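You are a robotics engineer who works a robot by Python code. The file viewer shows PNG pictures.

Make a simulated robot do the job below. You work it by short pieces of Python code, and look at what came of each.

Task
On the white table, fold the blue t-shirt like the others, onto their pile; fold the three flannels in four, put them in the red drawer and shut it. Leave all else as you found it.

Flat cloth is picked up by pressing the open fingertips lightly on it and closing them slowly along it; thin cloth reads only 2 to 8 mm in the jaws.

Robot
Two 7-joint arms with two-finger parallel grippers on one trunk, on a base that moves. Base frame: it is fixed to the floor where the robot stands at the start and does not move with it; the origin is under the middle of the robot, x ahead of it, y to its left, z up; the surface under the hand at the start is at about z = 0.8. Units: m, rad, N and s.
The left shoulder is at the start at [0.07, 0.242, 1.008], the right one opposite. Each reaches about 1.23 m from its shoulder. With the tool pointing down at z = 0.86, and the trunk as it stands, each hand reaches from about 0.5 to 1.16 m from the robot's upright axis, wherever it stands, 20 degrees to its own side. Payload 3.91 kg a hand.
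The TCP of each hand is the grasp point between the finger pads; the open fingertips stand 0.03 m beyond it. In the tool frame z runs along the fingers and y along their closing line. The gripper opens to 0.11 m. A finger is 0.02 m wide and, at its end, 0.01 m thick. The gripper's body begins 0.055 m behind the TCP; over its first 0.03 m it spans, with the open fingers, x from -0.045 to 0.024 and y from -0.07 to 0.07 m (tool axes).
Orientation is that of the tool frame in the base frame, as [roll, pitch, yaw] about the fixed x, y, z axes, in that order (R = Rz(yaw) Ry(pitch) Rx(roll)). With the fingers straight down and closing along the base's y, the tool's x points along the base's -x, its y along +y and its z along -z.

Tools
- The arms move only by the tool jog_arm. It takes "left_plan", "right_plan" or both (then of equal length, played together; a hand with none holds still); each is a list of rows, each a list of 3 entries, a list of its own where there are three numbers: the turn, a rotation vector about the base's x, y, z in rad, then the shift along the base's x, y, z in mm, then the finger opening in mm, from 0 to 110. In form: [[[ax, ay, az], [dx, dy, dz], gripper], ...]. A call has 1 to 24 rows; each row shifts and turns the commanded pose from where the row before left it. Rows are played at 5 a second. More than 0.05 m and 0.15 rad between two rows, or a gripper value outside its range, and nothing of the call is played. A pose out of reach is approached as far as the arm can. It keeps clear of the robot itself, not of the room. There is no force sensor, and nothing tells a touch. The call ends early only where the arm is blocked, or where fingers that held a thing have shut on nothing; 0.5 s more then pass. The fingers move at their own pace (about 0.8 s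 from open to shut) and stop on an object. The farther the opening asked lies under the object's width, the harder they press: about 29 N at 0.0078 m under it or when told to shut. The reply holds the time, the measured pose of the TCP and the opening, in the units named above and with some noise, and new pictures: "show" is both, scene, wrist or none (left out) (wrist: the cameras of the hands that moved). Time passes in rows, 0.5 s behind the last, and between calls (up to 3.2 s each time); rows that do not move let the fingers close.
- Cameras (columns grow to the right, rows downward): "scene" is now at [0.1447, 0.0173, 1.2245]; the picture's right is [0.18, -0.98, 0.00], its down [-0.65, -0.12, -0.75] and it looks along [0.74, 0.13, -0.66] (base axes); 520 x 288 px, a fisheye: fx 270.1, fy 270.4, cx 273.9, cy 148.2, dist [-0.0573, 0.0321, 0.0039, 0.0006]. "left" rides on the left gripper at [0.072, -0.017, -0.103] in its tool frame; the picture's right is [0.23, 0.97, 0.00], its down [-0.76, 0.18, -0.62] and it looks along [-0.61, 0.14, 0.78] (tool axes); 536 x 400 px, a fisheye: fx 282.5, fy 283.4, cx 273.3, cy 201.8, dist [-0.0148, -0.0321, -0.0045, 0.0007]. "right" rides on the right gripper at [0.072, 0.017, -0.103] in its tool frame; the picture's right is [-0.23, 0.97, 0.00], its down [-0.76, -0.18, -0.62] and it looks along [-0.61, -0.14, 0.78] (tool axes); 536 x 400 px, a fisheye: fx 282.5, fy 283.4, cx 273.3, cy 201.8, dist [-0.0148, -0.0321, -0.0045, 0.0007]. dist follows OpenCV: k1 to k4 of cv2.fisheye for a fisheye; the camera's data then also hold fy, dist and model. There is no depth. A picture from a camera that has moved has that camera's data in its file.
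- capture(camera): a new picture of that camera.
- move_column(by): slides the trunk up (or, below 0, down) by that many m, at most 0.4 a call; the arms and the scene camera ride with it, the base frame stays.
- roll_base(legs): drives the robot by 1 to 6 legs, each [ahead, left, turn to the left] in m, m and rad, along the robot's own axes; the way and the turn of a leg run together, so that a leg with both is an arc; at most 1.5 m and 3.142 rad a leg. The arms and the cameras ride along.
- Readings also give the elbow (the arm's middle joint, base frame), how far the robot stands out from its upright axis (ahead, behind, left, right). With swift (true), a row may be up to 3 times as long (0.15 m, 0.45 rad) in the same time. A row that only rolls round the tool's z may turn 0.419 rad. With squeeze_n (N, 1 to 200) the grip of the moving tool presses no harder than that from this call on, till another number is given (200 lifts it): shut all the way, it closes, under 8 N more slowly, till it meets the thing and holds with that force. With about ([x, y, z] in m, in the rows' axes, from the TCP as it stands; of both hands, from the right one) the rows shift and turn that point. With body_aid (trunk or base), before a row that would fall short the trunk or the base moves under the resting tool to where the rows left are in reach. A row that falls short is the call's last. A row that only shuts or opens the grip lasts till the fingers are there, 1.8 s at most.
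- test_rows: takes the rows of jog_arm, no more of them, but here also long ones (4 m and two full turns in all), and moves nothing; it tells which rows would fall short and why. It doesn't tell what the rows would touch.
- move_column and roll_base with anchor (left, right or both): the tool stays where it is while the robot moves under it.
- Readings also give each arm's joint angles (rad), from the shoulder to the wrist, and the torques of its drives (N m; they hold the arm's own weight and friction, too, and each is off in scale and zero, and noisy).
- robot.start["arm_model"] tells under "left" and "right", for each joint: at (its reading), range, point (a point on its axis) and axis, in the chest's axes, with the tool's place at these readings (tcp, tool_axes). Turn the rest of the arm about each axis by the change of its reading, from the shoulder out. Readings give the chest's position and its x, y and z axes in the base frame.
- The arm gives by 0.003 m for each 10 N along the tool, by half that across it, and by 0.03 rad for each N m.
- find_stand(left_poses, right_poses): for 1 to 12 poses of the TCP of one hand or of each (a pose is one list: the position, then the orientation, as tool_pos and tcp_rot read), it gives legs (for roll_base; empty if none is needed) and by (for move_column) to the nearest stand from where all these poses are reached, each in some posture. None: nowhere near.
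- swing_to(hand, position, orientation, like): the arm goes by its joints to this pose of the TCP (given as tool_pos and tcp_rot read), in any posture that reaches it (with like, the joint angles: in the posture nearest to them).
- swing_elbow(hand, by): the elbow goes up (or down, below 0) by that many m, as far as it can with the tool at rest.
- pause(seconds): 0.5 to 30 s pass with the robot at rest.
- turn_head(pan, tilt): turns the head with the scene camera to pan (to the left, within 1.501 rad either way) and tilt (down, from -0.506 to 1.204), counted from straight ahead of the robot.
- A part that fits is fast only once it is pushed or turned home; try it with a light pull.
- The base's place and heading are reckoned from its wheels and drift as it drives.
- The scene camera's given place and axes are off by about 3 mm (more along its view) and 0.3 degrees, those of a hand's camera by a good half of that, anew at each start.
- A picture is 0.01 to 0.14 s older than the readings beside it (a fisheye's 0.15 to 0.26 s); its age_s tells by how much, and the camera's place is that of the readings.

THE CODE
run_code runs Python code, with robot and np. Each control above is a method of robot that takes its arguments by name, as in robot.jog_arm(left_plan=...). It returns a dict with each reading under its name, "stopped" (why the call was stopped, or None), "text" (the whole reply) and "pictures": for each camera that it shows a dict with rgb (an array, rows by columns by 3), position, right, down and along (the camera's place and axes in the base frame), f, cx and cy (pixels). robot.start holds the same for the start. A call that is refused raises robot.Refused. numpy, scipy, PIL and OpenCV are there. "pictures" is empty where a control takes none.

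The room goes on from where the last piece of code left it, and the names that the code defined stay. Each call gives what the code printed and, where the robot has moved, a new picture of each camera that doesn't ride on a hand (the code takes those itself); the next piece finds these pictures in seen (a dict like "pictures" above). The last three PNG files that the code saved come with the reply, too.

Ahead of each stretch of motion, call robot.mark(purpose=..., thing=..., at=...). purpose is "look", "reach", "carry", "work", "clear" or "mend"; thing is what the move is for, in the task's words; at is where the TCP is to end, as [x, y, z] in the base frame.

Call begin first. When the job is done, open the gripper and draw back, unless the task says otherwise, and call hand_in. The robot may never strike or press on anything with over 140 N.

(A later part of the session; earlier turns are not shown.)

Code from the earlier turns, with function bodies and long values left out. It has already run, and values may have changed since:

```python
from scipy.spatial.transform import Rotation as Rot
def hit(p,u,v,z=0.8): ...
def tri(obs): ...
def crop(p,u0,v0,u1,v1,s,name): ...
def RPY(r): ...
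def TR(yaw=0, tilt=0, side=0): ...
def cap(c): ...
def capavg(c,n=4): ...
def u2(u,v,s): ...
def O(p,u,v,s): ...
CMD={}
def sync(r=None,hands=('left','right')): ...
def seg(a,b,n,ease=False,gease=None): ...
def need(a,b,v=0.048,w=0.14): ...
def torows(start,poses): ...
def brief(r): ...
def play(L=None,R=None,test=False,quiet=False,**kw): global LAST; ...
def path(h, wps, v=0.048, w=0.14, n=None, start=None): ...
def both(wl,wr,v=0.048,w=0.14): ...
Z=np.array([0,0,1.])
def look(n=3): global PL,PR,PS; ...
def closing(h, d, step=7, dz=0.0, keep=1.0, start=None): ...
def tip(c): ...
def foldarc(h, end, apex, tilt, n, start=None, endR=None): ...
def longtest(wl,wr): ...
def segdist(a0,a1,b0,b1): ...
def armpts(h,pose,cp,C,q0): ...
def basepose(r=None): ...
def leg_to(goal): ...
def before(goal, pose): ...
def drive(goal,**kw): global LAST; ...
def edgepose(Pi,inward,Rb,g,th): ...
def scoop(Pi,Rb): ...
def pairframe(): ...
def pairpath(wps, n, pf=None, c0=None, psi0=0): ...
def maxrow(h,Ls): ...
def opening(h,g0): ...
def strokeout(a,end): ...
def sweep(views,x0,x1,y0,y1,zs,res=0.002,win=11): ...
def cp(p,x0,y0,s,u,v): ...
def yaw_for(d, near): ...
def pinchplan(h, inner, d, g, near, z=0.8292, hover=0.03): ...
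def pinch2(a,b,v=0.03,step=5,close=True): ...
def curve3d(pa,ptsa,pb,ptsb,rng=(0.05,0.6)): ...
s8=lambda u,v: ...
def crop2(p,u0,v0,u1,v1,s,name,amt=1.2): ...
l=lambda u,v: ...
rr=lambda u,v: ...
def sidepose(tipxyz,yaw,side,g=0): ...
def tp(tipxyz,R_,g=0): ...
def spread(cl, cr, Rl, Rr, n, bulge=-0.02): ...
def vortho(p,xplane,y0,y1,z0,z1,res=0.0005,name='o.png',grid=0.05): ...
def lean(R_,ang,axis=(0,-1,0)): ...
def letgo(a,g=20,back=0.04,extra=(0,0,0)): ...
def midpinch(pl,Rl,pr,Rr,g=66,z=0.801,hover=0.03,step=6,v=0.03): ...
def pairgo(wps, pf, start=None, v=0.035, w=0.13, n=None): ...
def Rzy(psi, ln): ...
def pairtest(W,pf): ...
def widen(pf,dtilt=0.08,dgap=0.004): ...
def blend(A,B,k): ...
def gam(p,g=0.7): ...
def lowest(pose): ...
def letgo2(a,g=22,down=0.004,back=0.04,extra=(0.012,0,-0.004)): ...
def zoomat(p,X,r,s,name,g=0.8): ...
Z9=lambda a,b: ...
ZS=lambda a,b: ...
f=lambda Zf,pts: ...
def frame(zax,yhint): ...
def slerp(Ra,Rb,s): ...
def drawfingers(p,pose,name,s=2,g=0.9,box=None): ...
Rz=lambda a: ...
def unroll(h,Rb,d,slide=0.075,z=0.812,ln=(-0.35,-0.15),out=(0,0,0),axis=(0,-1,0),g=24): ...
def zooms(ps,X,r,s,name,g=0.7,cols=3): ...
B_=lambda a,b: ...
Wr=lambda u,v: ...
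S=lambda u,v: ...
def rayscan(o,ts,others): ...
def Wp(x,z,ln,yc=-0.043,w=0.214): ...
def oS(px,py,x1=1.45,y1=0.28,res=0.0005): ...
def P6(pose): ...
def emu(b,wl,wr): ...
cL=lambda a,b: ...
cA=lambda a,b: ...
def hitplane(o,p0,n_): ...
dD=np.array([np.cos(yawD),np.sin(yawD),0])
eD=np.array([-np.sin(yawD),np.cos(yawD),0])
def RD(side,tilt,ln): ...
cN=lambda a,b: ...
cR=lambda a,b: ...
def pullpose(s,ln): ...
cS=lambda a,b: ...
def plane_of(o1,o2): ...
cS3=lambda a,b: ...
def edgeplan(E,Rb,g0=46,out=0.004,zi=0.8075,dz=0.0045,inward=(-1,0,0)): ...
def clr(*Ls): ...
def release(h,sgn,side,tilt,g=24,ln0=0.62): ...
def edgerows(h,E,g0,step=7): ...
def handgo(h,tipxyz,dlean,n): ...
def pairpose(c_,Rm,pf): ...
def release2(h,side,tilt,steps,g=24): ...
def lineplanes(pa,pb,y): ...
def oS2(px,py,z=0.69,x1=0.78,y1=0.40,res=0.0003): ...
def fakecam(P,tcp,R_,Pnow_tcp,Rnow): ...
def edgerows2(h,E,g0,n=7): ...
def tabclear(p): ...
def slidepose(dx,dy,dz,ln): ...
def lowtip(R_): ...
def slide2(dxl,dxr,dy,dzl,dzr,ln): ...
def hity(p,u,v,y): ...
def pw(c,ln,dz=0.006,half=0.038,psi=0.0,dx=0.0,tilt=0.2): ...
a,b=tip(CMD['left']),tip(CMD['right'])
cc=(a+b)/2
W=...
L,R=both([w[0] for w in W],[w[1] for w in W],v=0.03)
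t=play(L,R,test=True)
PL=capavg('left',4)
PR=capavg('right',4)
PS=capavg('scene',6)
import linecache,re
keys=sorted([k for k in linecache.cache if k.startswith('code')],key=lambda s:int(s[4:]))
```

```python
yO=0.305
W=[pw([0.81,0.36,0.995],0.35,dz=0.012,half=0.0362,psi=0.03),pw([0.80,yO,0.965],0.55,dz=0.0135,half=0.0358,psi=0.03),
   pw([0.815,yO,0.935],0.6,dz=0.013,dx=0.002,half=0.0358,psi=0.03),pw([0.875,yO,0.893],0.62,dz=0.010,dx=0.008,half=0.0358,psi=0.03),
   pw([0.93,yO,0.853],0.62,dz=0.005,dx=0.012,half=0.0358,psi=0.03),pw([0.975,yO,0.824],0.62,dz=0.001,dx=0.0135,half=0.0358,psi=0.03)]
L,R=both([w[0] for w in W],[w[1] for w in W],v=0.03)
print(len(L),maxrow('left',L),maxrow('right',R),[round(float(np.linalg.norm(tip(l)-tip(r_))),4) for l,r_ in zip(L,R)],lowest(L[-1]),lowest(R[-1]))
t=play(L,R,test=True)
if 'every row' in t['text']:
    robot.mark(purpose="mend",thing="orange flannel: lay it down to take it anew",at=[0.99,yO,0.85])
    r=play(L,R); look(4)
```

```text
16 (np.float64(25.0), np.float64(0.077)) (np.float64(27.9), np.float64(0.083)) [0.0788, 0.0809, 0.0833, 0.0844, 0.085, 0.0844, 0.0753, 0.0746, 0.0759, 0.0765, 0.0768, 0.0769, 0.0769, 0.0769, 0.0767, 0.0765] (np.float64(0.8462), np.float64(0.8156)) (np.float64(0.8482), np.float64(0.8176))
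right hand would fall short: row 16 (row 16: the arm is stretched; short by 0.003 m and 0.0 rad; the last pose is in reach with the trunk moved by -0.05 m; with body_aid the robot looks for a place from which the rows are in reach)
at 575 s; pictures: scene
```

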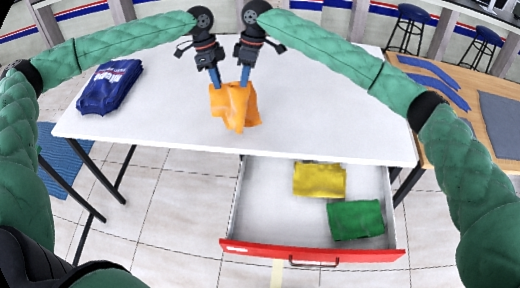

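```python
from scipy.ndimage import gaussian_filter1d
def ppath(Ps,build,v=0.03,w=0.13,sm=4):
    # Ps: parameter vectors, the first is where the hands stand; build(p)->(left pose,right pose)
    Ps=[np.array(p,float) for p in Ps]; dense=[Ps[0]]
    for a,b in zip(Ps[:-1],Ps[1:]):
        A,B=build(a),build(b)
        m=max(max(np.linalg.norm(A[i][0]-B[i][0])/v,Rot.from_matrix(A[i][1]@B[i][1].T).magnitude()/w) for i in (0,1))
        k=max(2,int(round(m*10))); dense+=[a+(b-a)*j/k for j in range(1,k+1)]
    D=np.array(dense); N=len(D); pad=40
    ext=np.vstack([2*D[0]-D[np.minimum(np.arange(pad,0,-1),N-1)],D,2*D[-1]-D[np.maximum(np.arange(N-2,N-2-pad,-1),0)]])
    S_=gaussian_filter1d(ext,sm,axis=0)[pad:pad+N]; S_[0]=D[0]; S_[-1]=D[-1]
    n=int(np.ceil((N-1)/10*1.12)); out=[]
    for i in range(1,n+1):
        s=i/n; s=0.78*s+0.22*(3*s*s-2*s**3); x=s*(N-1); j=min(int(x),N-2); f=x-j
        out.append(build(S_[j]*(1-f)+S_[j+1]*f))
    return [o[0] for o in out],[o[1] for o in out]
bw=lambda p: pw(p[:3],p[3],dz=p[4],dx=p[5],half=p[6],psi=p[7])
yO=0.30
Ps=[[0.83,0.445,1.0,0.2,0.006,0,0.038,0.04],[0.808,0.355,0.995,0.35,0.012,0,0.0364,0.03],[0.797,yO,0.965,0.52,0.0135,0,0.036,0.03],
    [0.812,yO,0.935,0.58,0.013,0.002,0.036,0.03],[0.872,yO,0.893,0.58,0.010,0.008,0.0362,0.03],[0.925,yO,0.853,0.58,0.005,0.012,0.0362,0.03],[0.97,yO,0.824,0.58,0.001,0.0135,0.036,0.03]]
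L,R=ppath(Ps,bw,v=0.03)
print(len(L),maxrow('left',L),maxrow('right',R),[round(float(np.linalg.norm(tip(l)-tip(r_))),4) for l,r_ in zip(L,R)],lowest(L[-1]),lowest(R[-1]))
t=play(L,R,test=True)
if 'every row' in t['text']:
    robot.mark(purpose="mend",thing="orange flannel: lay it down to take it anew",at=[0.99,yO,0.85])
    r=play(L,R); look(4)
```

```text
16 (np.float64(26.4), np.float64(0.069)) (np.float64(27.5), np.float64(0.069)) [0.0767, 0.0766, 0.0765, 0.0766, 0.0767, 0.0768, 0.0768, 0.0766, 0.0764, 0.0766, 0.0766, 0.0766, 0.0767, 0.0768, 0.0768, 0.0769] (np.float64(0.8503), np.float64(0.8159)) (np.float64(0.8523), np.float64(0.8179))
every row is in reach
left [0.9722, 0.3415, 0.8468] err mm [-0.6 -0.4 -0.8] rad [-0.002  0.004 -0.   ] grip 0.0036 q [1.318, 0.332, -1.696, 0.908, 1.998, -1.614, -0.953] tau [54.71, 3.22, 13.59, 1.56, 0.96, -0.71, 0.16] elb [0.656, 0.629, 1.171]
right [0.9988, 0.2564, 0.8493] err mm [-0.6 -1.5 -0.3] rad [ 0.003  0.006 -0.001] grip 0.01 q [1.211, 0.045, -1.339, 0.581, 1.655, -1.782, -1.005] tau [65.76, -1.12, 9.14, 6.21, 0.36, -0.55, -0.22] elb [0.642, 0.014, 1.124]
t 578.3 stopped None chest [0.0872, 0.2641, 1.3063]
at 578 s; pictures: scene, l.png, r.png, s.png
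```

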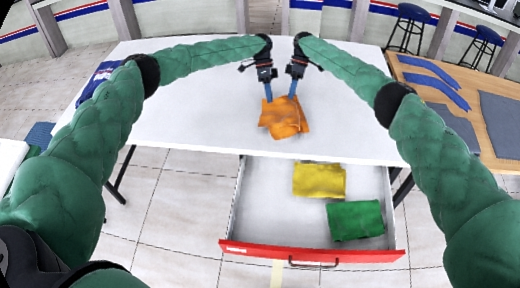

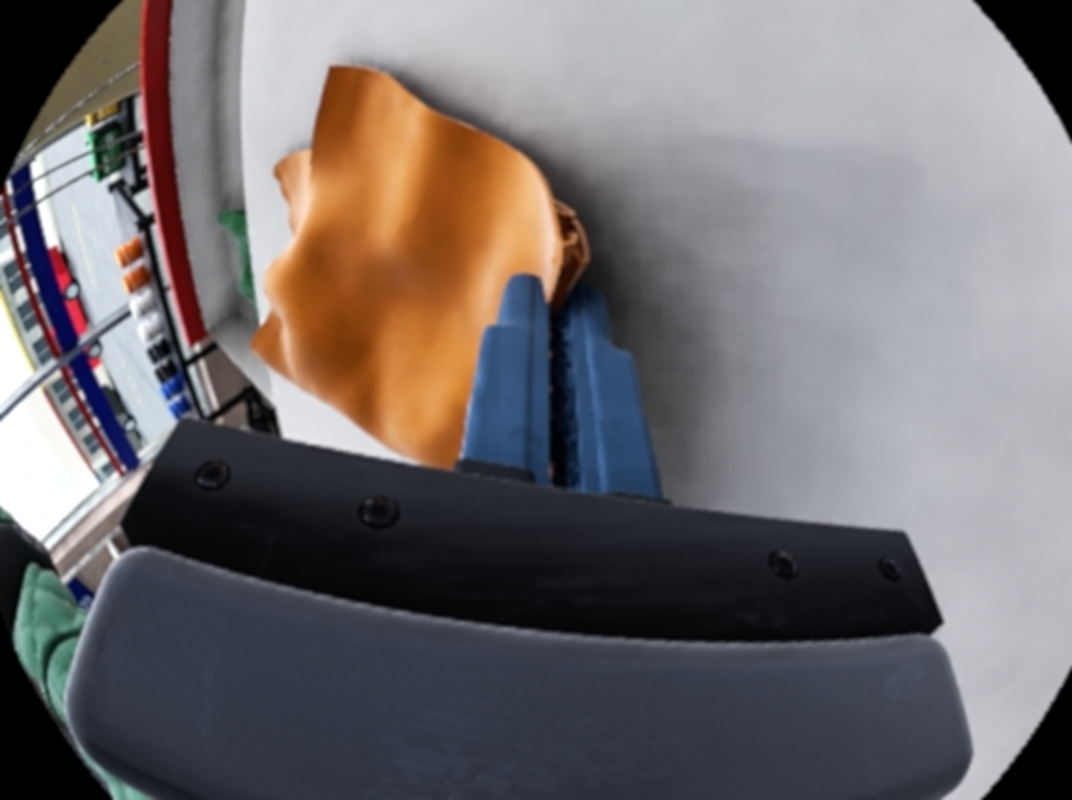

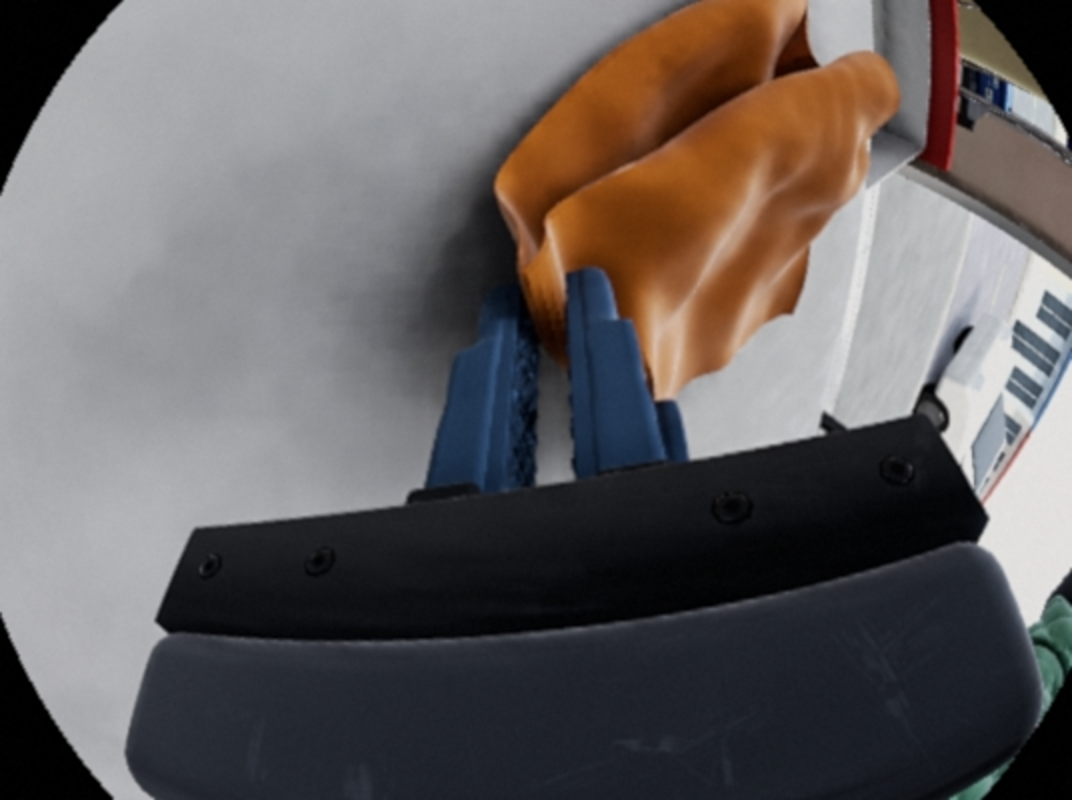

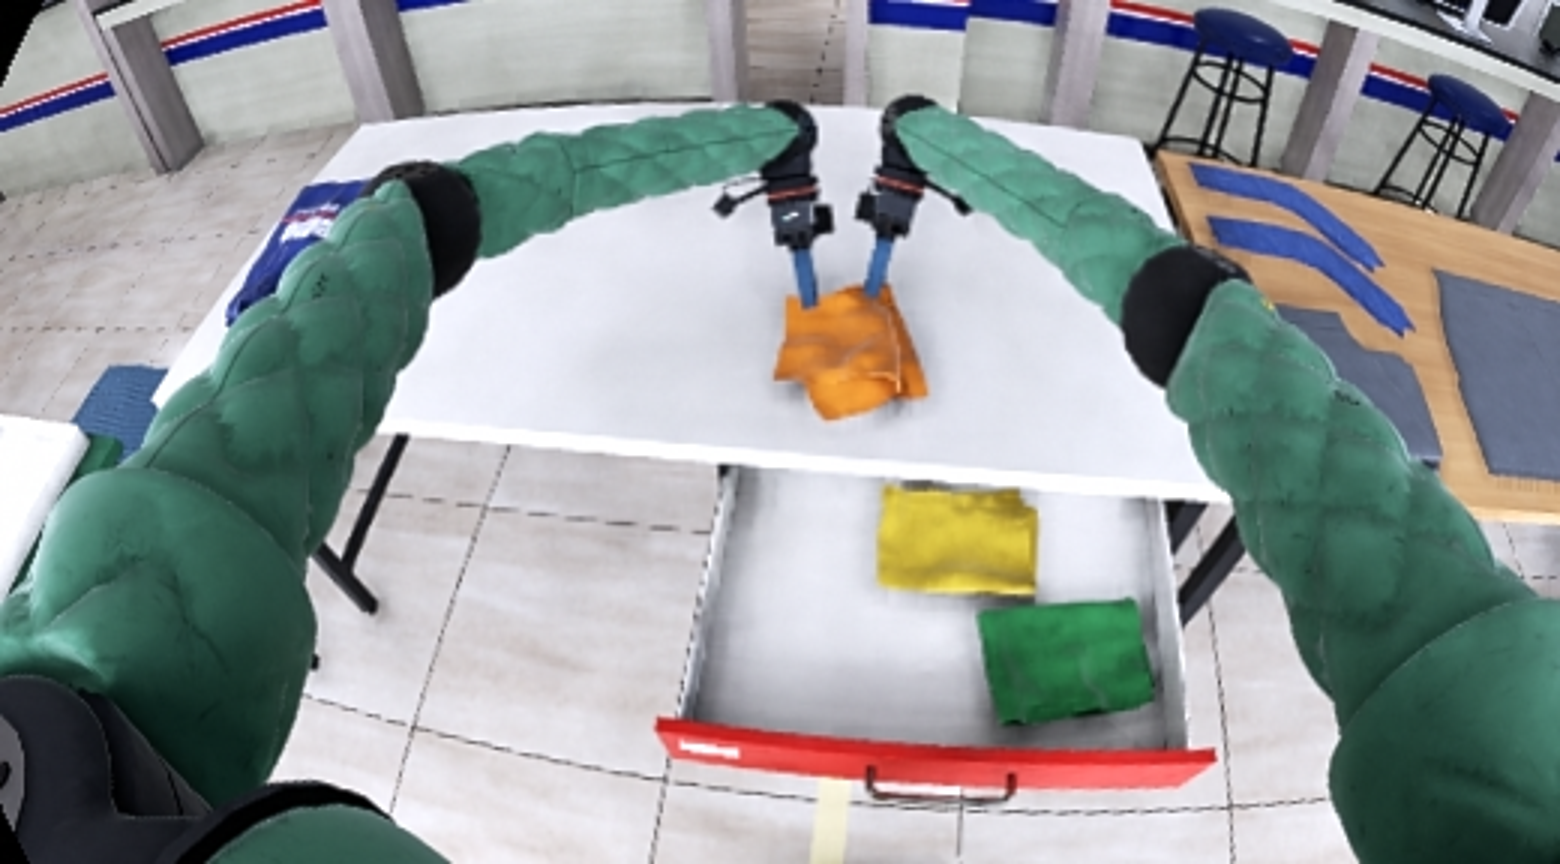

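```python
def rel3(h,g=24):
    a=CMD[h]; ax=a[1][:,2]
    a0=[a[0]-Z*0.005,a[1],0]
    return [a0,[a0[0]-ax*0.001,a[1],g],[a0[0]-ax*0.012+[0.002,0,-0.001],a[1],g],[a0[0]-ax*0.026+[0.003,0,0],lean(a[1],0.1),g],[a0[0]-ax*0.04+[0,0,0.006],lean(a[1],0.2),g]]
L=rel3('left');R=rel3('right',28)
wl=[tp([0.955,0.385,0.895],RD(-1,0.25,-0.2),36),tp([0.85,0.43,0.875],RD(-1,0.45,0.0),44)]
wr=[tp([0.975,0.24,0.90],RD(1,0.25,-0.2),36),tp([0.84,0.185,0.875],RD(1,0.45,0.0),44)]
n=max(len(path('left',wl,start=L[-1],v=0.04)),len(path('right',wr,start=R[-1],v=0.04)))
L+=path('left',wl,start=L[-1],n=n); R+=path('right',wr,start=R[-1],n=n)
print(len(L),maxrow('left',L),maxrow('right',R),[lowest(x)[1] for x in L])
t=play(L,R,test=True)
```

```text
12 (np.float64(30.0), np.float64(0.1)) (np.float64(34.8), np.float64(0.1)) [np.float64(0.8109), np.float64(0.8051), np.float64(0.8131), np.float64(0.8259), np.float64(0.8441), np.float64(0.8582), np.float64(0.8739), np.float64(0.8828), np.float64(0.881), np.float64(0.877), np.float64(0.8735), np.float64(0.8707)]
every row is in reach
at 578 s; pictures: scene
```

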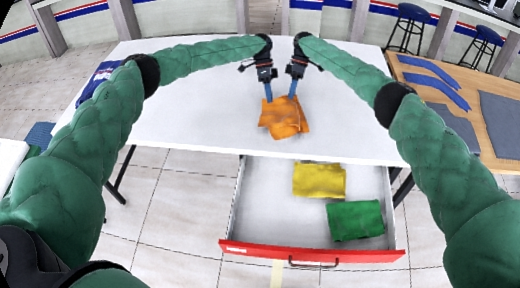

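```python
robot.mark(purpose="mend",thing="orange flannel: take it by its end",at=[0.84,0.36,0.83])
r=play(L,R); look(5)
```

```text
left [0.8491, 0.4423, 0.903] err mm [-1.4 -0.7  1. ] rad [-0.    -0.001 -0.003] grip 0.0436 q [1.337, 0.878, -1.682, 1.733, 1.7, -0.974, -0.831] tau [40.34, 6.36, 18.96, 3.54, 1.0, -0.05, -0.02] elb [0.521, 0.884, 1.218]
right [0.8388, 0.1709, 0.9026] err mm [-0.7 -1.1  0.6] rad [ 0.     0.001 -0.003] grip 0.0422 q [1.054, 0.675, -1.299, 1.728, 1.417, -1.187, -0.616] tau [50.23, 6.78, 17.41, 9.13, 0.36, 0.19, -0.21] elb [0.514, -0.304, 1.098]
t 582.2 stopped None chest [0.0823, 0.2632, 1.3077]
at 582 s; pictures: scene, l.png, r.png, s.png
```

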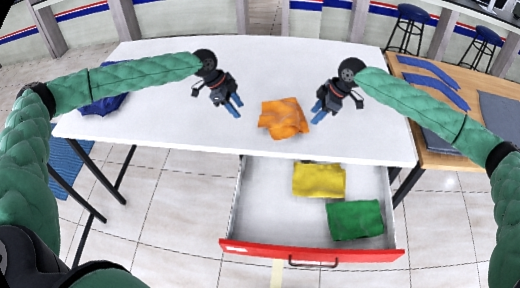

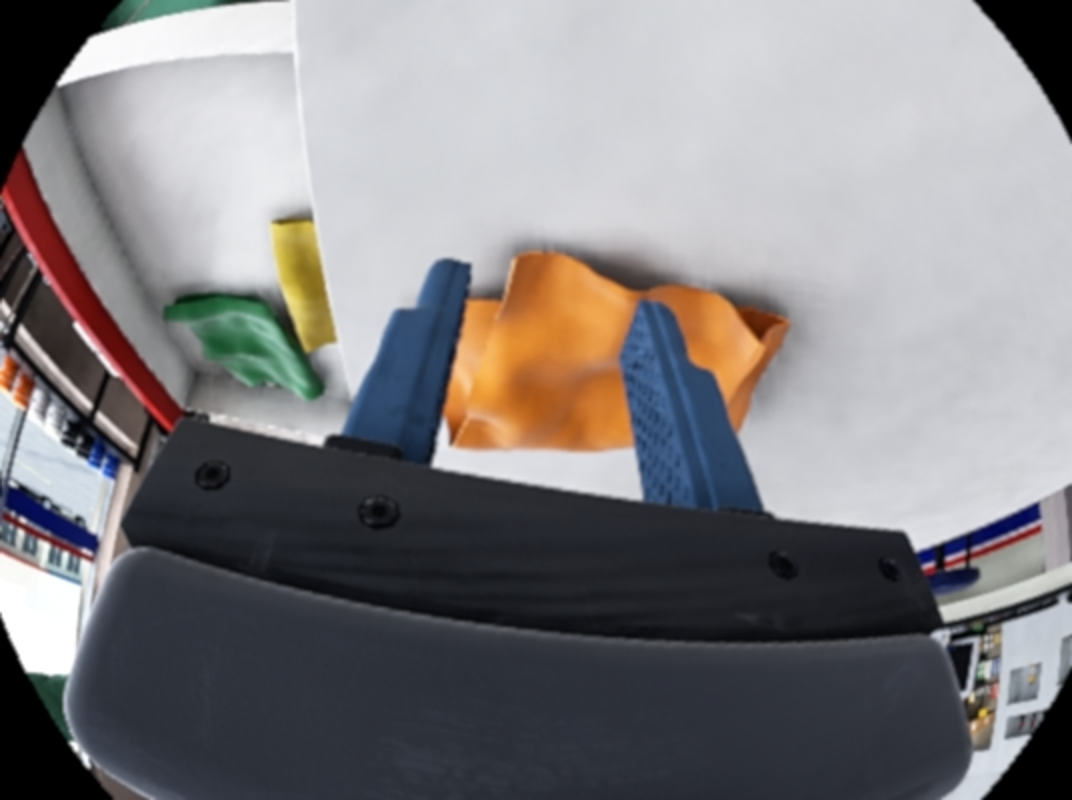

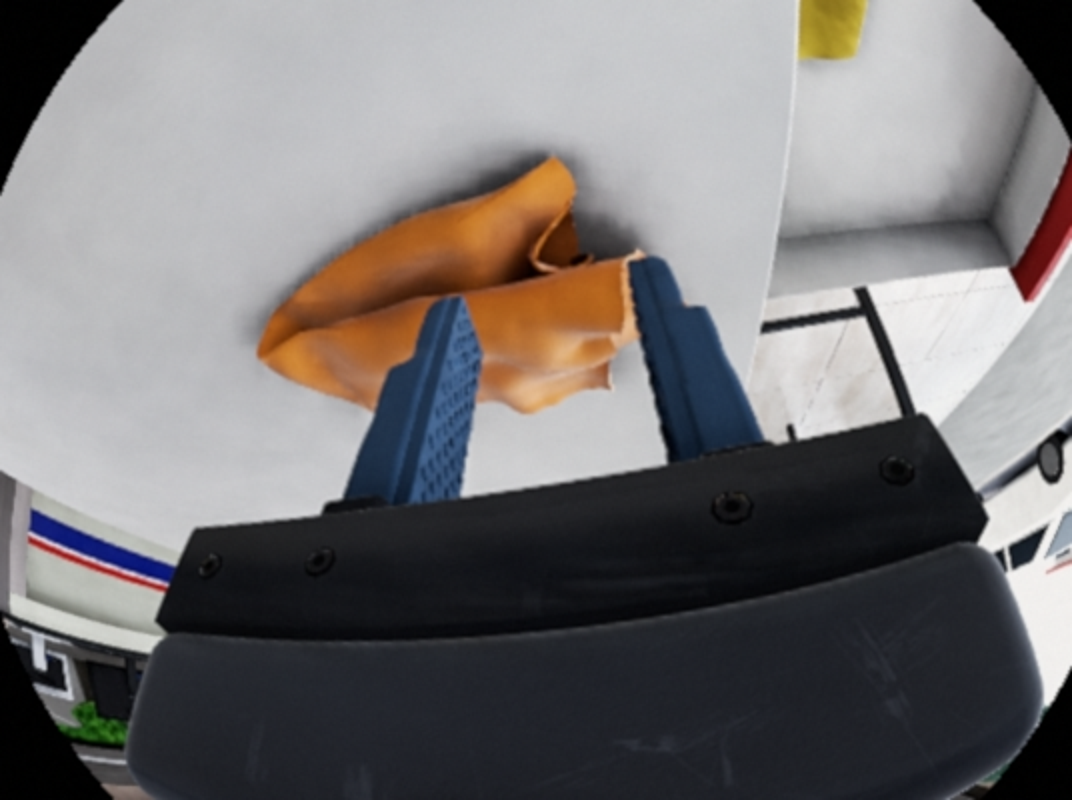

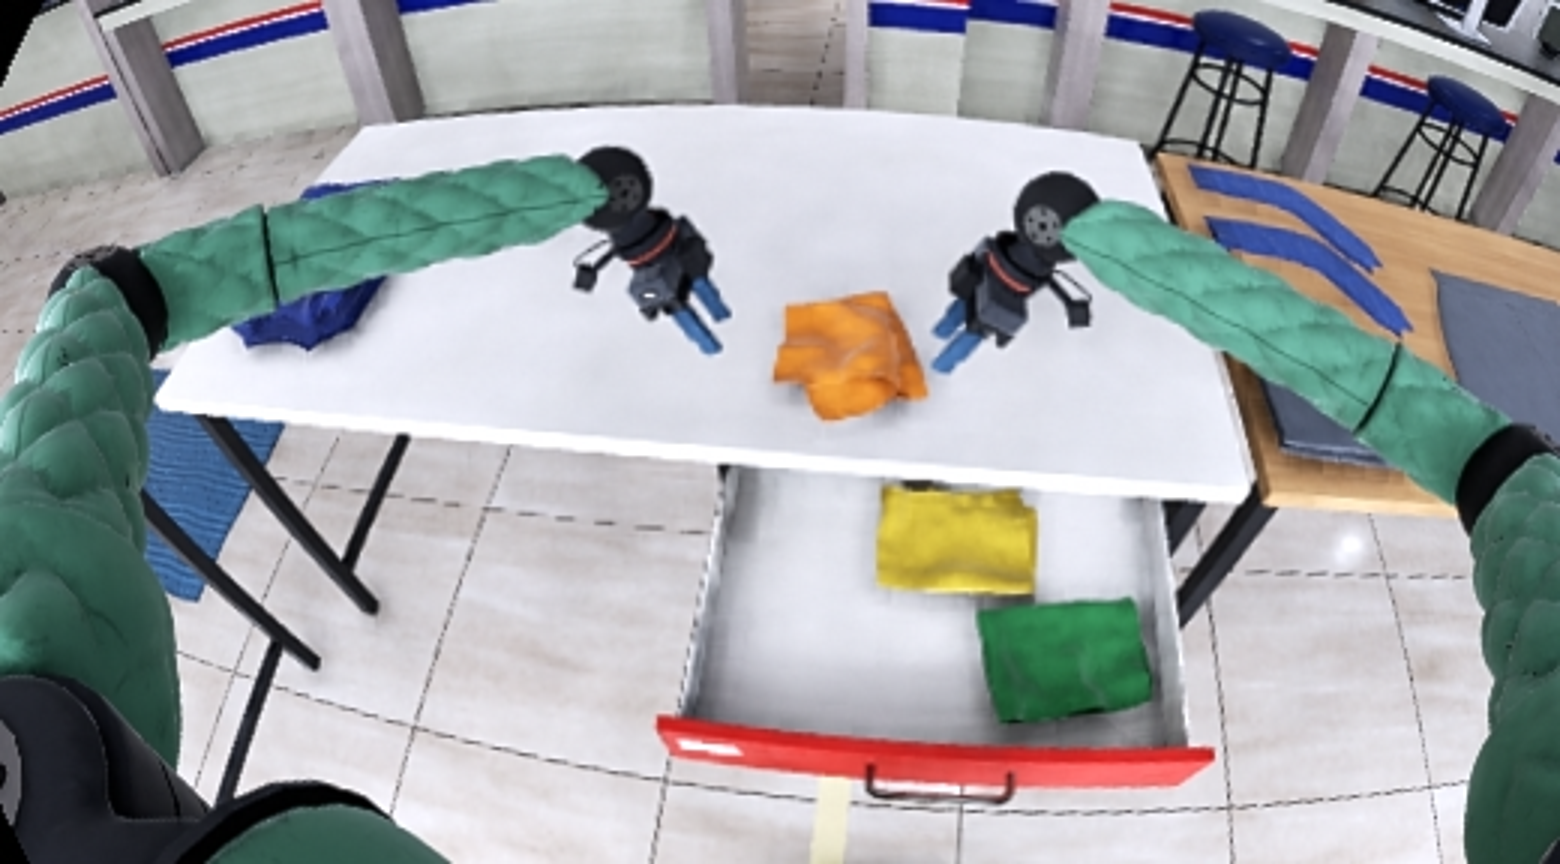

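```python
PS=capavg('scene',10); PL=capavg('left',6); PR=capavg('right',6)
crop2(gam(PL,1.1),210,110,410,240,6,'l.png');crop2(PR,120,65,340,215,6,'r.png');crop2(gam(PS,1.3),250,88,318,148,15,'s.png')
```

```text
at 582 s; pictures: l.png, r.png, s.png
```

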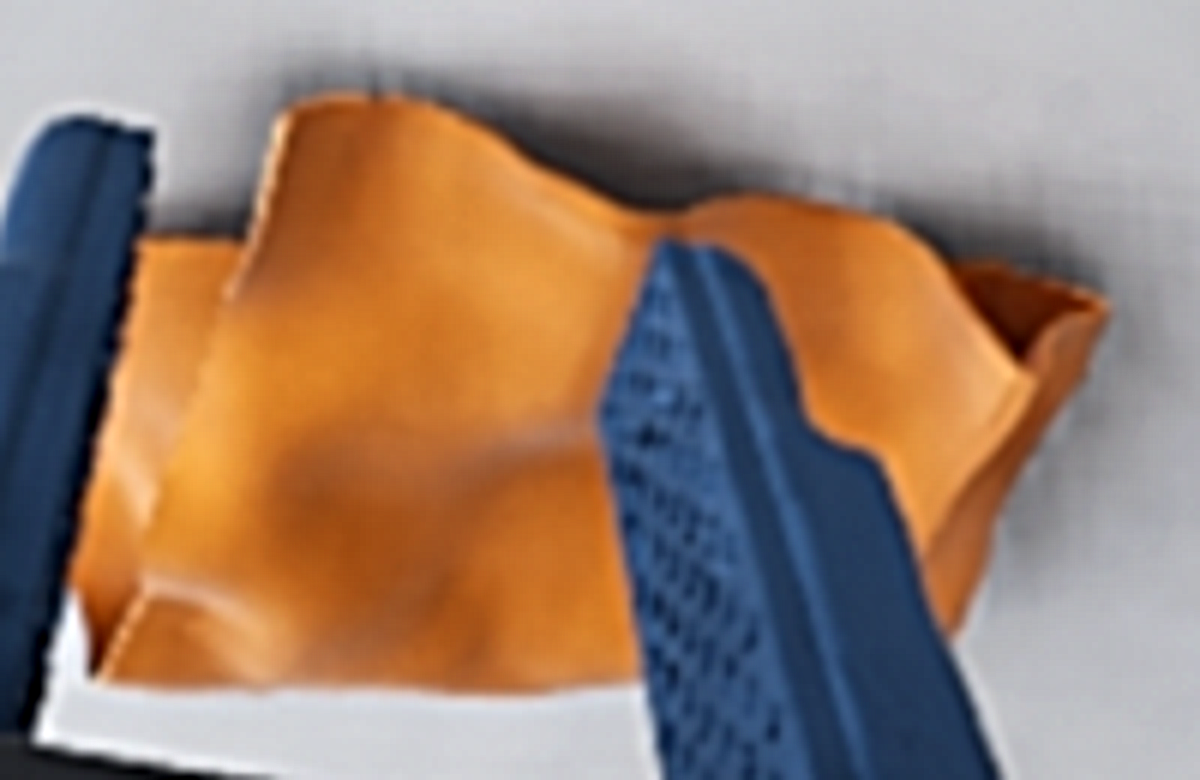

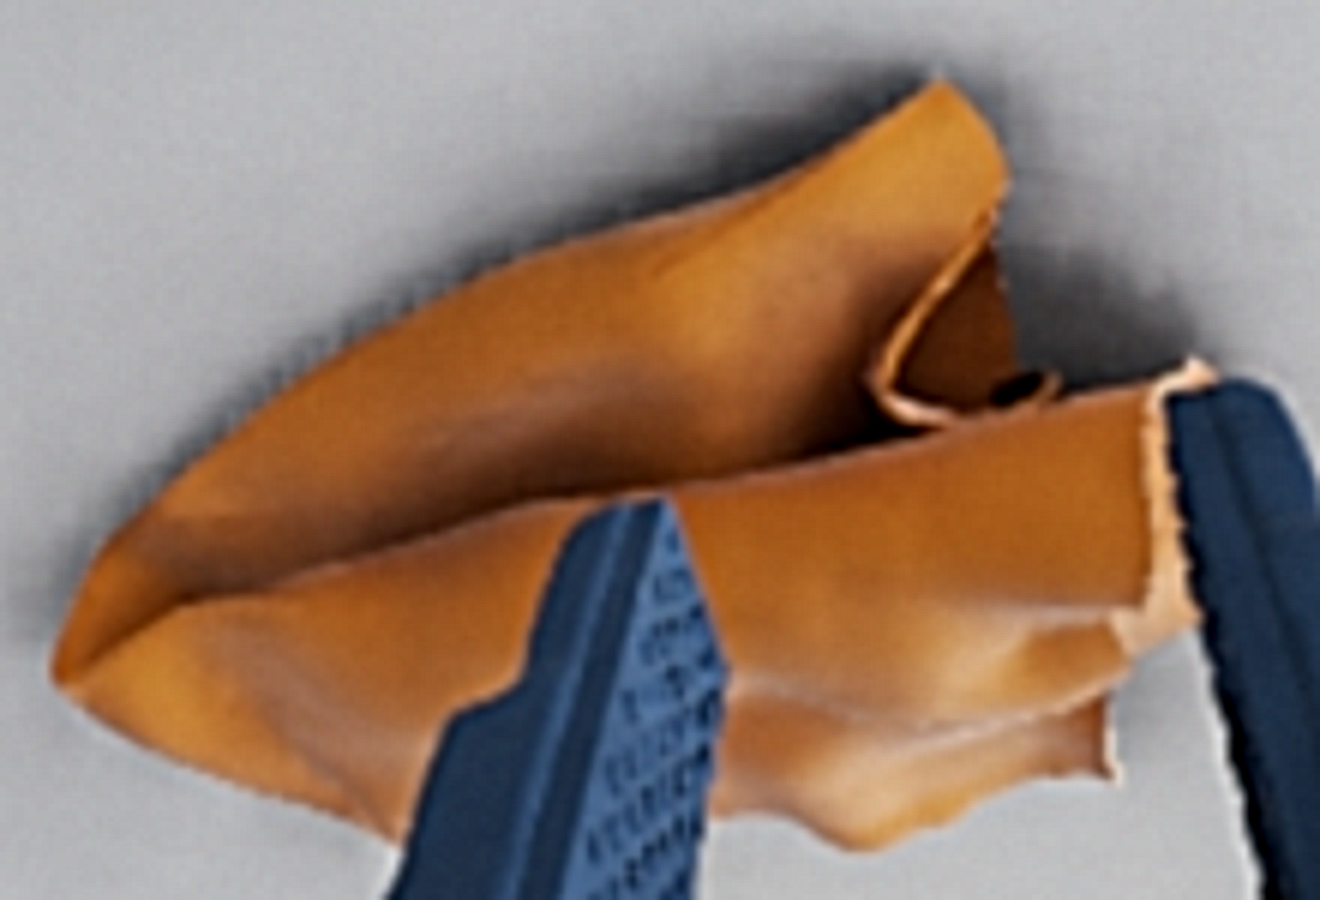

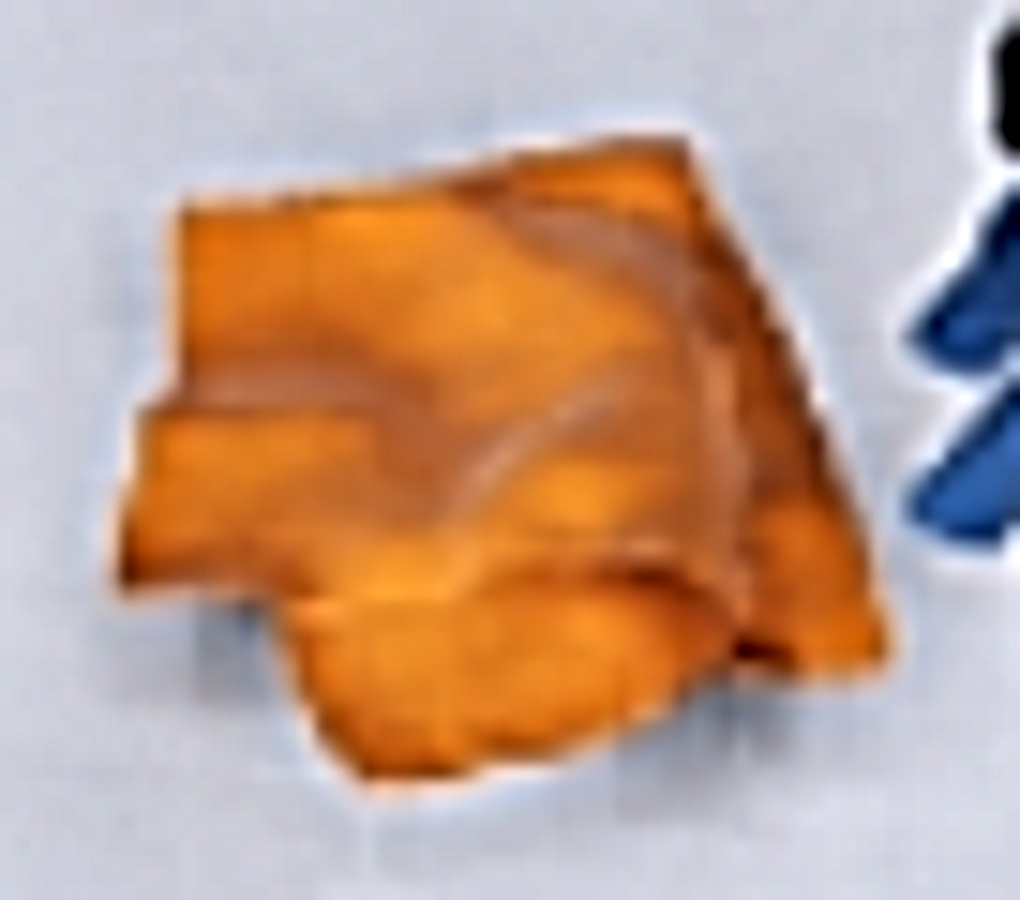

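```python
cL=lambda u,v:cp(PL,210,110,6,u,v); cR=lambda u,v:cp(PR,120,65,6,u,v); cS=lambda u,v:cp(PS,250,88,15,u,v)
print('T closed',tri([cL(95,682),cR(1148,500),cS(742,615)]))
print('T closed L+S',tri([cL(95,682),cS(742,615)]))
print('T closed R+S',tri([cR(1150,390),cS(745,625)]))
print('B closed',tri([cR(940,82),cS(888,660)]))
print('T1 corner',tri([cL(283,112),cR(1113,778),cS(120,590)]))
print('C',tri([cR(52,672),cS(688,138)]))
print('fold open',tri([cL(1108,305),cS(180,205)]))
print('B open',hit(*cS(365,783),z=0.804))
print('B2 pleat',hit(*cR(875,385),z=0.815),hit(*cR(1055,380),z=0.812),hit(*cR(1005,180),z=0.818))
for u,v in [(1150,390),(1145,600),(950,435),(700,485),(400,550)]:
    print((u,v),[hit(*cR(u,v),z=z_).round(3) for z_ in (0.812,0.82,0.83)])
for u,v in [(95,682),(300,685),(550,692),(145,585)]:
    print((u,v),[hit(*cL(u,v),z=z_).round(3) for z_ in (0.82,0.83,0.84)])
```

```text
T closed (array([0.81921934, 0.22649107, 0.84267897]), [array([-0.6, -0. ]), array([ 0.3, -2.3]), array([-0.2, -0.6])])
T closed L+S (array([0.81924863, 0.22525928, 0.841377  ]), [array([-0.5, -0.7]), array([ 0.1, -0.3])])
T closed R+S (array([0.81852891, 0.22310746, 0.83364377]), [array([-1.9,  3.5]), array([0.4, 0.8])])
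B closed (array([0.83326579, 0.18812757, 0.80907559]), [array([-1.5,  3. ]), array([0.4, 0.6])])
T1 corner (array([0.839891 , 0.3691513, 0.8095897]), [array([2.1, 1.8]), array([-0.2,  1.3]), array([-0.1,  0.9])])
C (array([1.00053589, 0.23930072, 0.81739514]), [array([-2.3,  3.1]), array([-0.1,  1. ])])
fold open (array([0.9705661 , 0.36849337, 0.8128729 ]), [array([2.2, 3. ]), array([-0.1,  0.9])])
B open [0.79432871 0.3082434  0.804     ]
B2 pleat [0.85158069 0.22856769 0.815     ] [0.82872361 0.23955889 0.812     ] [0.82723892 0.19530131 0.818     ]
(1150, 390) [array([0.816, 0.246, 0.812]), array([0.816, 0.236, 0.82 ]), array([0.817, 0.224, 0.83 ])]
(1145, 600) [array([0.824, 0.299, 0.812]), array([0.824, 0.287, 0.82 ]), array([0.824, 0.271, 0.83 ])]
(950, 435) [array([0.845, 0.246, 0.812]), array([0.844, 0.236, 0.82 ]), array([0.842, 0.224, 0.83 ])]
(700, 485) [array([0.882, 0.244, 0.812]), array([0.878, 0.234, 0.82 ]), array([0.874, 0.222, 0.83 ])]
(400, 550) [array([0.929, 0.24 , 0.812]), array([0.923, 0.23 , 0.82 ]), array([0.916, 0.218, 0.83 ])]
(95, 682) [array([0.817, 0.166, 0.82 ]), array([0.818, 0.193, 0.83 ]), array([0.82, 0.22, 0.84])]
(300, 685) [array([0.865, 0.186, 0.82 ]), array([0.863, 0.211, 0.83 ]), array([0.861, 0.236, 0.84 ])]
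(550, 692) [array([0.92 , 0.205, 0.82 ]), array([0.914, 0.229, 0.83 ]), array([0.909, 0.253, 0.84 ])]
(145, 585) [array([0.827, 0.228, 0.82 ]), array([0.828, 0.25 , 0.83 ]), array([0.828, 0.273, 0.84 ])]
at 582 s; pictures: none, as the robot has not moved
```

```python
RT=TR(-0.05,0.1,0.35); RB=TR(0.25,0.1,0.15)
wl=[tp([0.835,0.33,0.885],TR(-0.75,0.22,0.15),44),tp([0.836,0.234,0.868],RT,44)]
wr=[tp([0.835,0.07,0.89],TR(0.9,0.25,0.05),42),tp([0.84,0.02,0.885],RB,40)]
L,R=both(wl,wr,v=0.04)
print(len(L),maxrow('left',L),maxrow('right',R))
t=play(L,R,test=True)
if 'every row' in t['text']:
    robot.mark(purpose="mend",thing="orange flannel: upper closed corner",at=[0.835,0.225,0.855])
    r=play(L,R); look(5)
```

```text
14 (np.float64(18.8), np.float64(0.135)) (np.float64(17.2), np.float64(0.104))
every row is in reach
left [0.8335, 0.2228, 0.8957] err mm [ 0.8 -1.1 -0.3] rad [ 0.001 -0.001 -0.001] grip 0.0436 q [1.382, 0.328, -1.754, 1.62, 1.185, -1.651, 1.344] tau [48.14, 1.68, 18.73, 3.98, 0.34, -0.52, 0.08] elb [0.664, 0.627, 1.204]
right [0.8385, 0.0128, 0.9135] err mm [ 0.3 -2.1 -1. ] rad [-0.001 -0.001  0.001] grip 0.0392 q [1.063, 0.841, -1.267, 1.782, 1.285, -1.382, 0.597] tau [48.08, 10.86, 18.27, 7.97, 0.04, -0.1, -0.18] elb [0.464, -0.372, 1.13]
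t 586.1 stopped None chest [0.0834, 0.259, 1.3076]
at 586 s; pictures: scene, l.png, r.png, s.png
```

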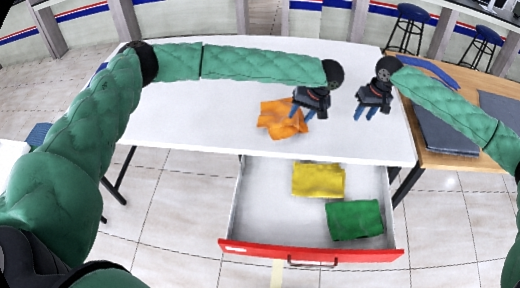

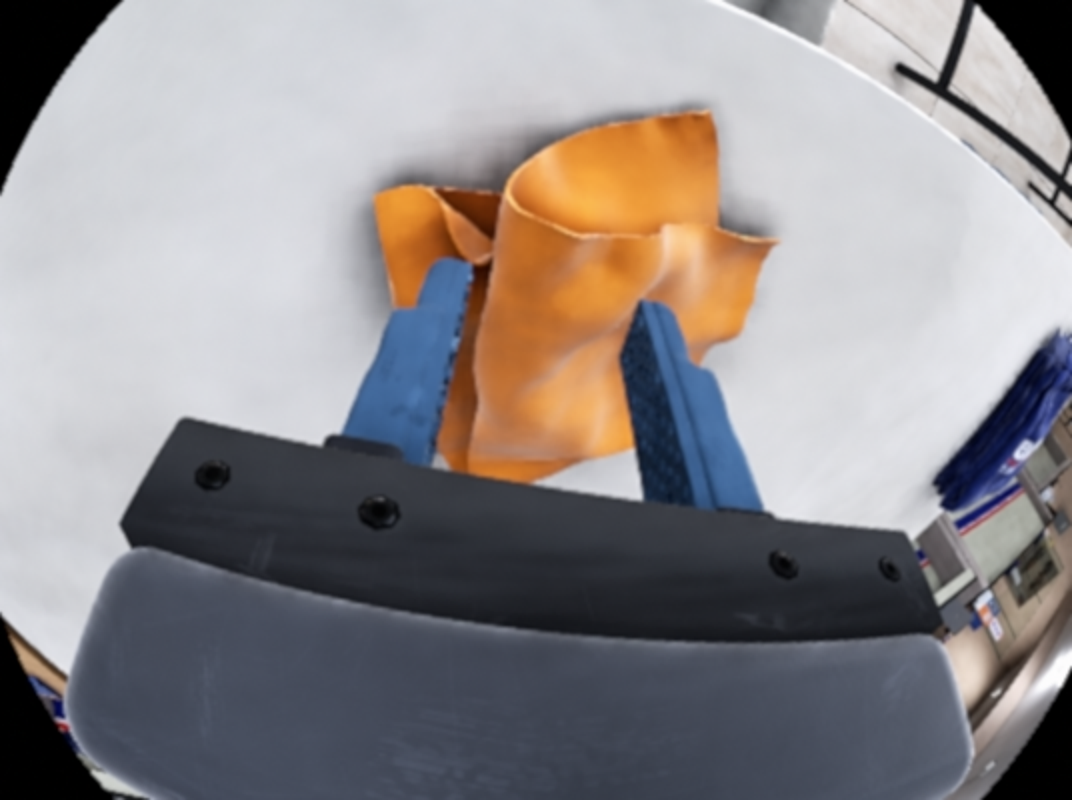

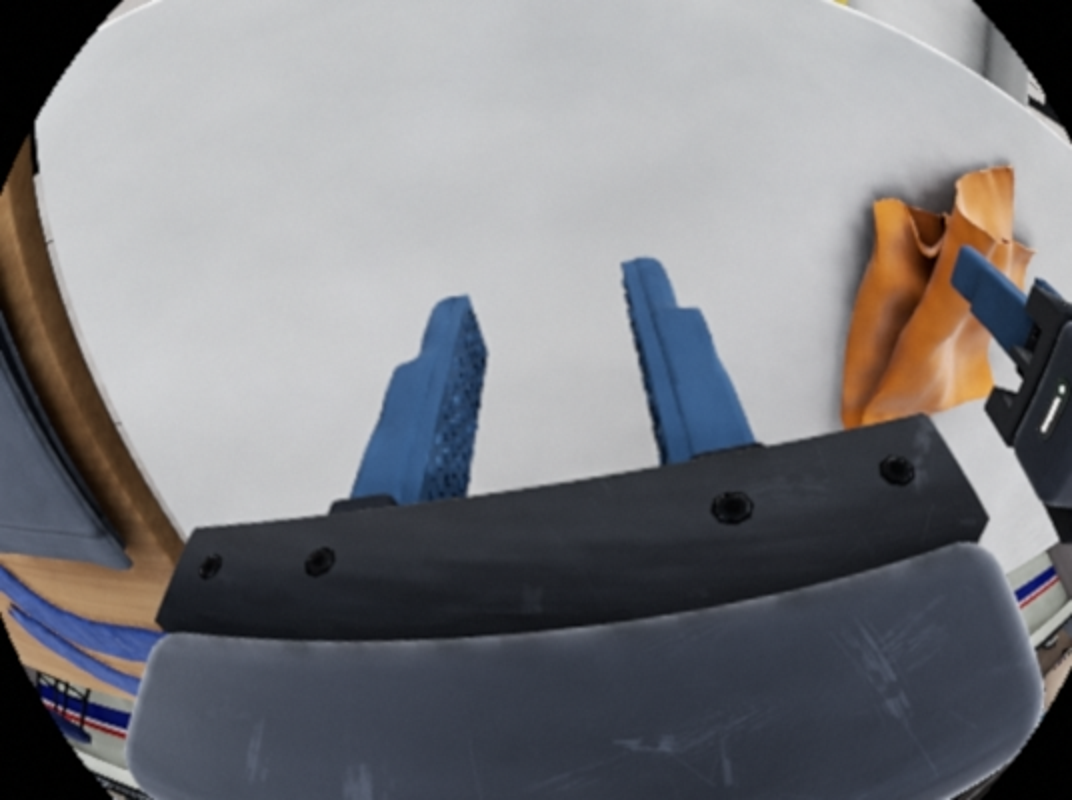

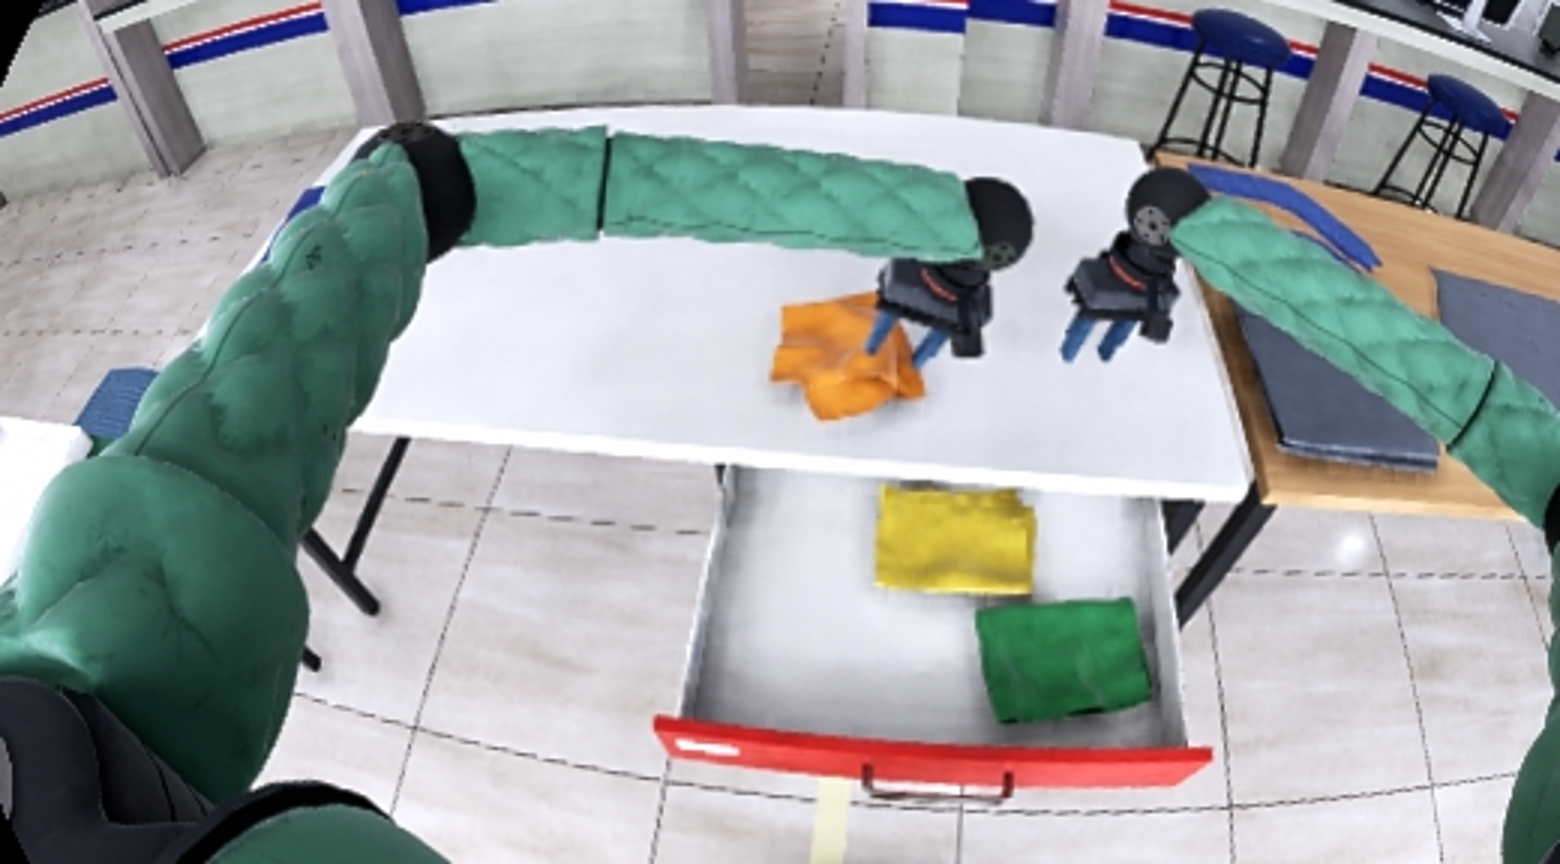

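```python
PL=capavg('left',6); PR=capavg('right',8)
crop2(gam(PL,1.1),180,45,400,185,6,'l.png');crop2(gam(PR,1.1),415,70,530,165,11,'r.png')
```

```text
at 586 s; pictures: l.png, r.png
```

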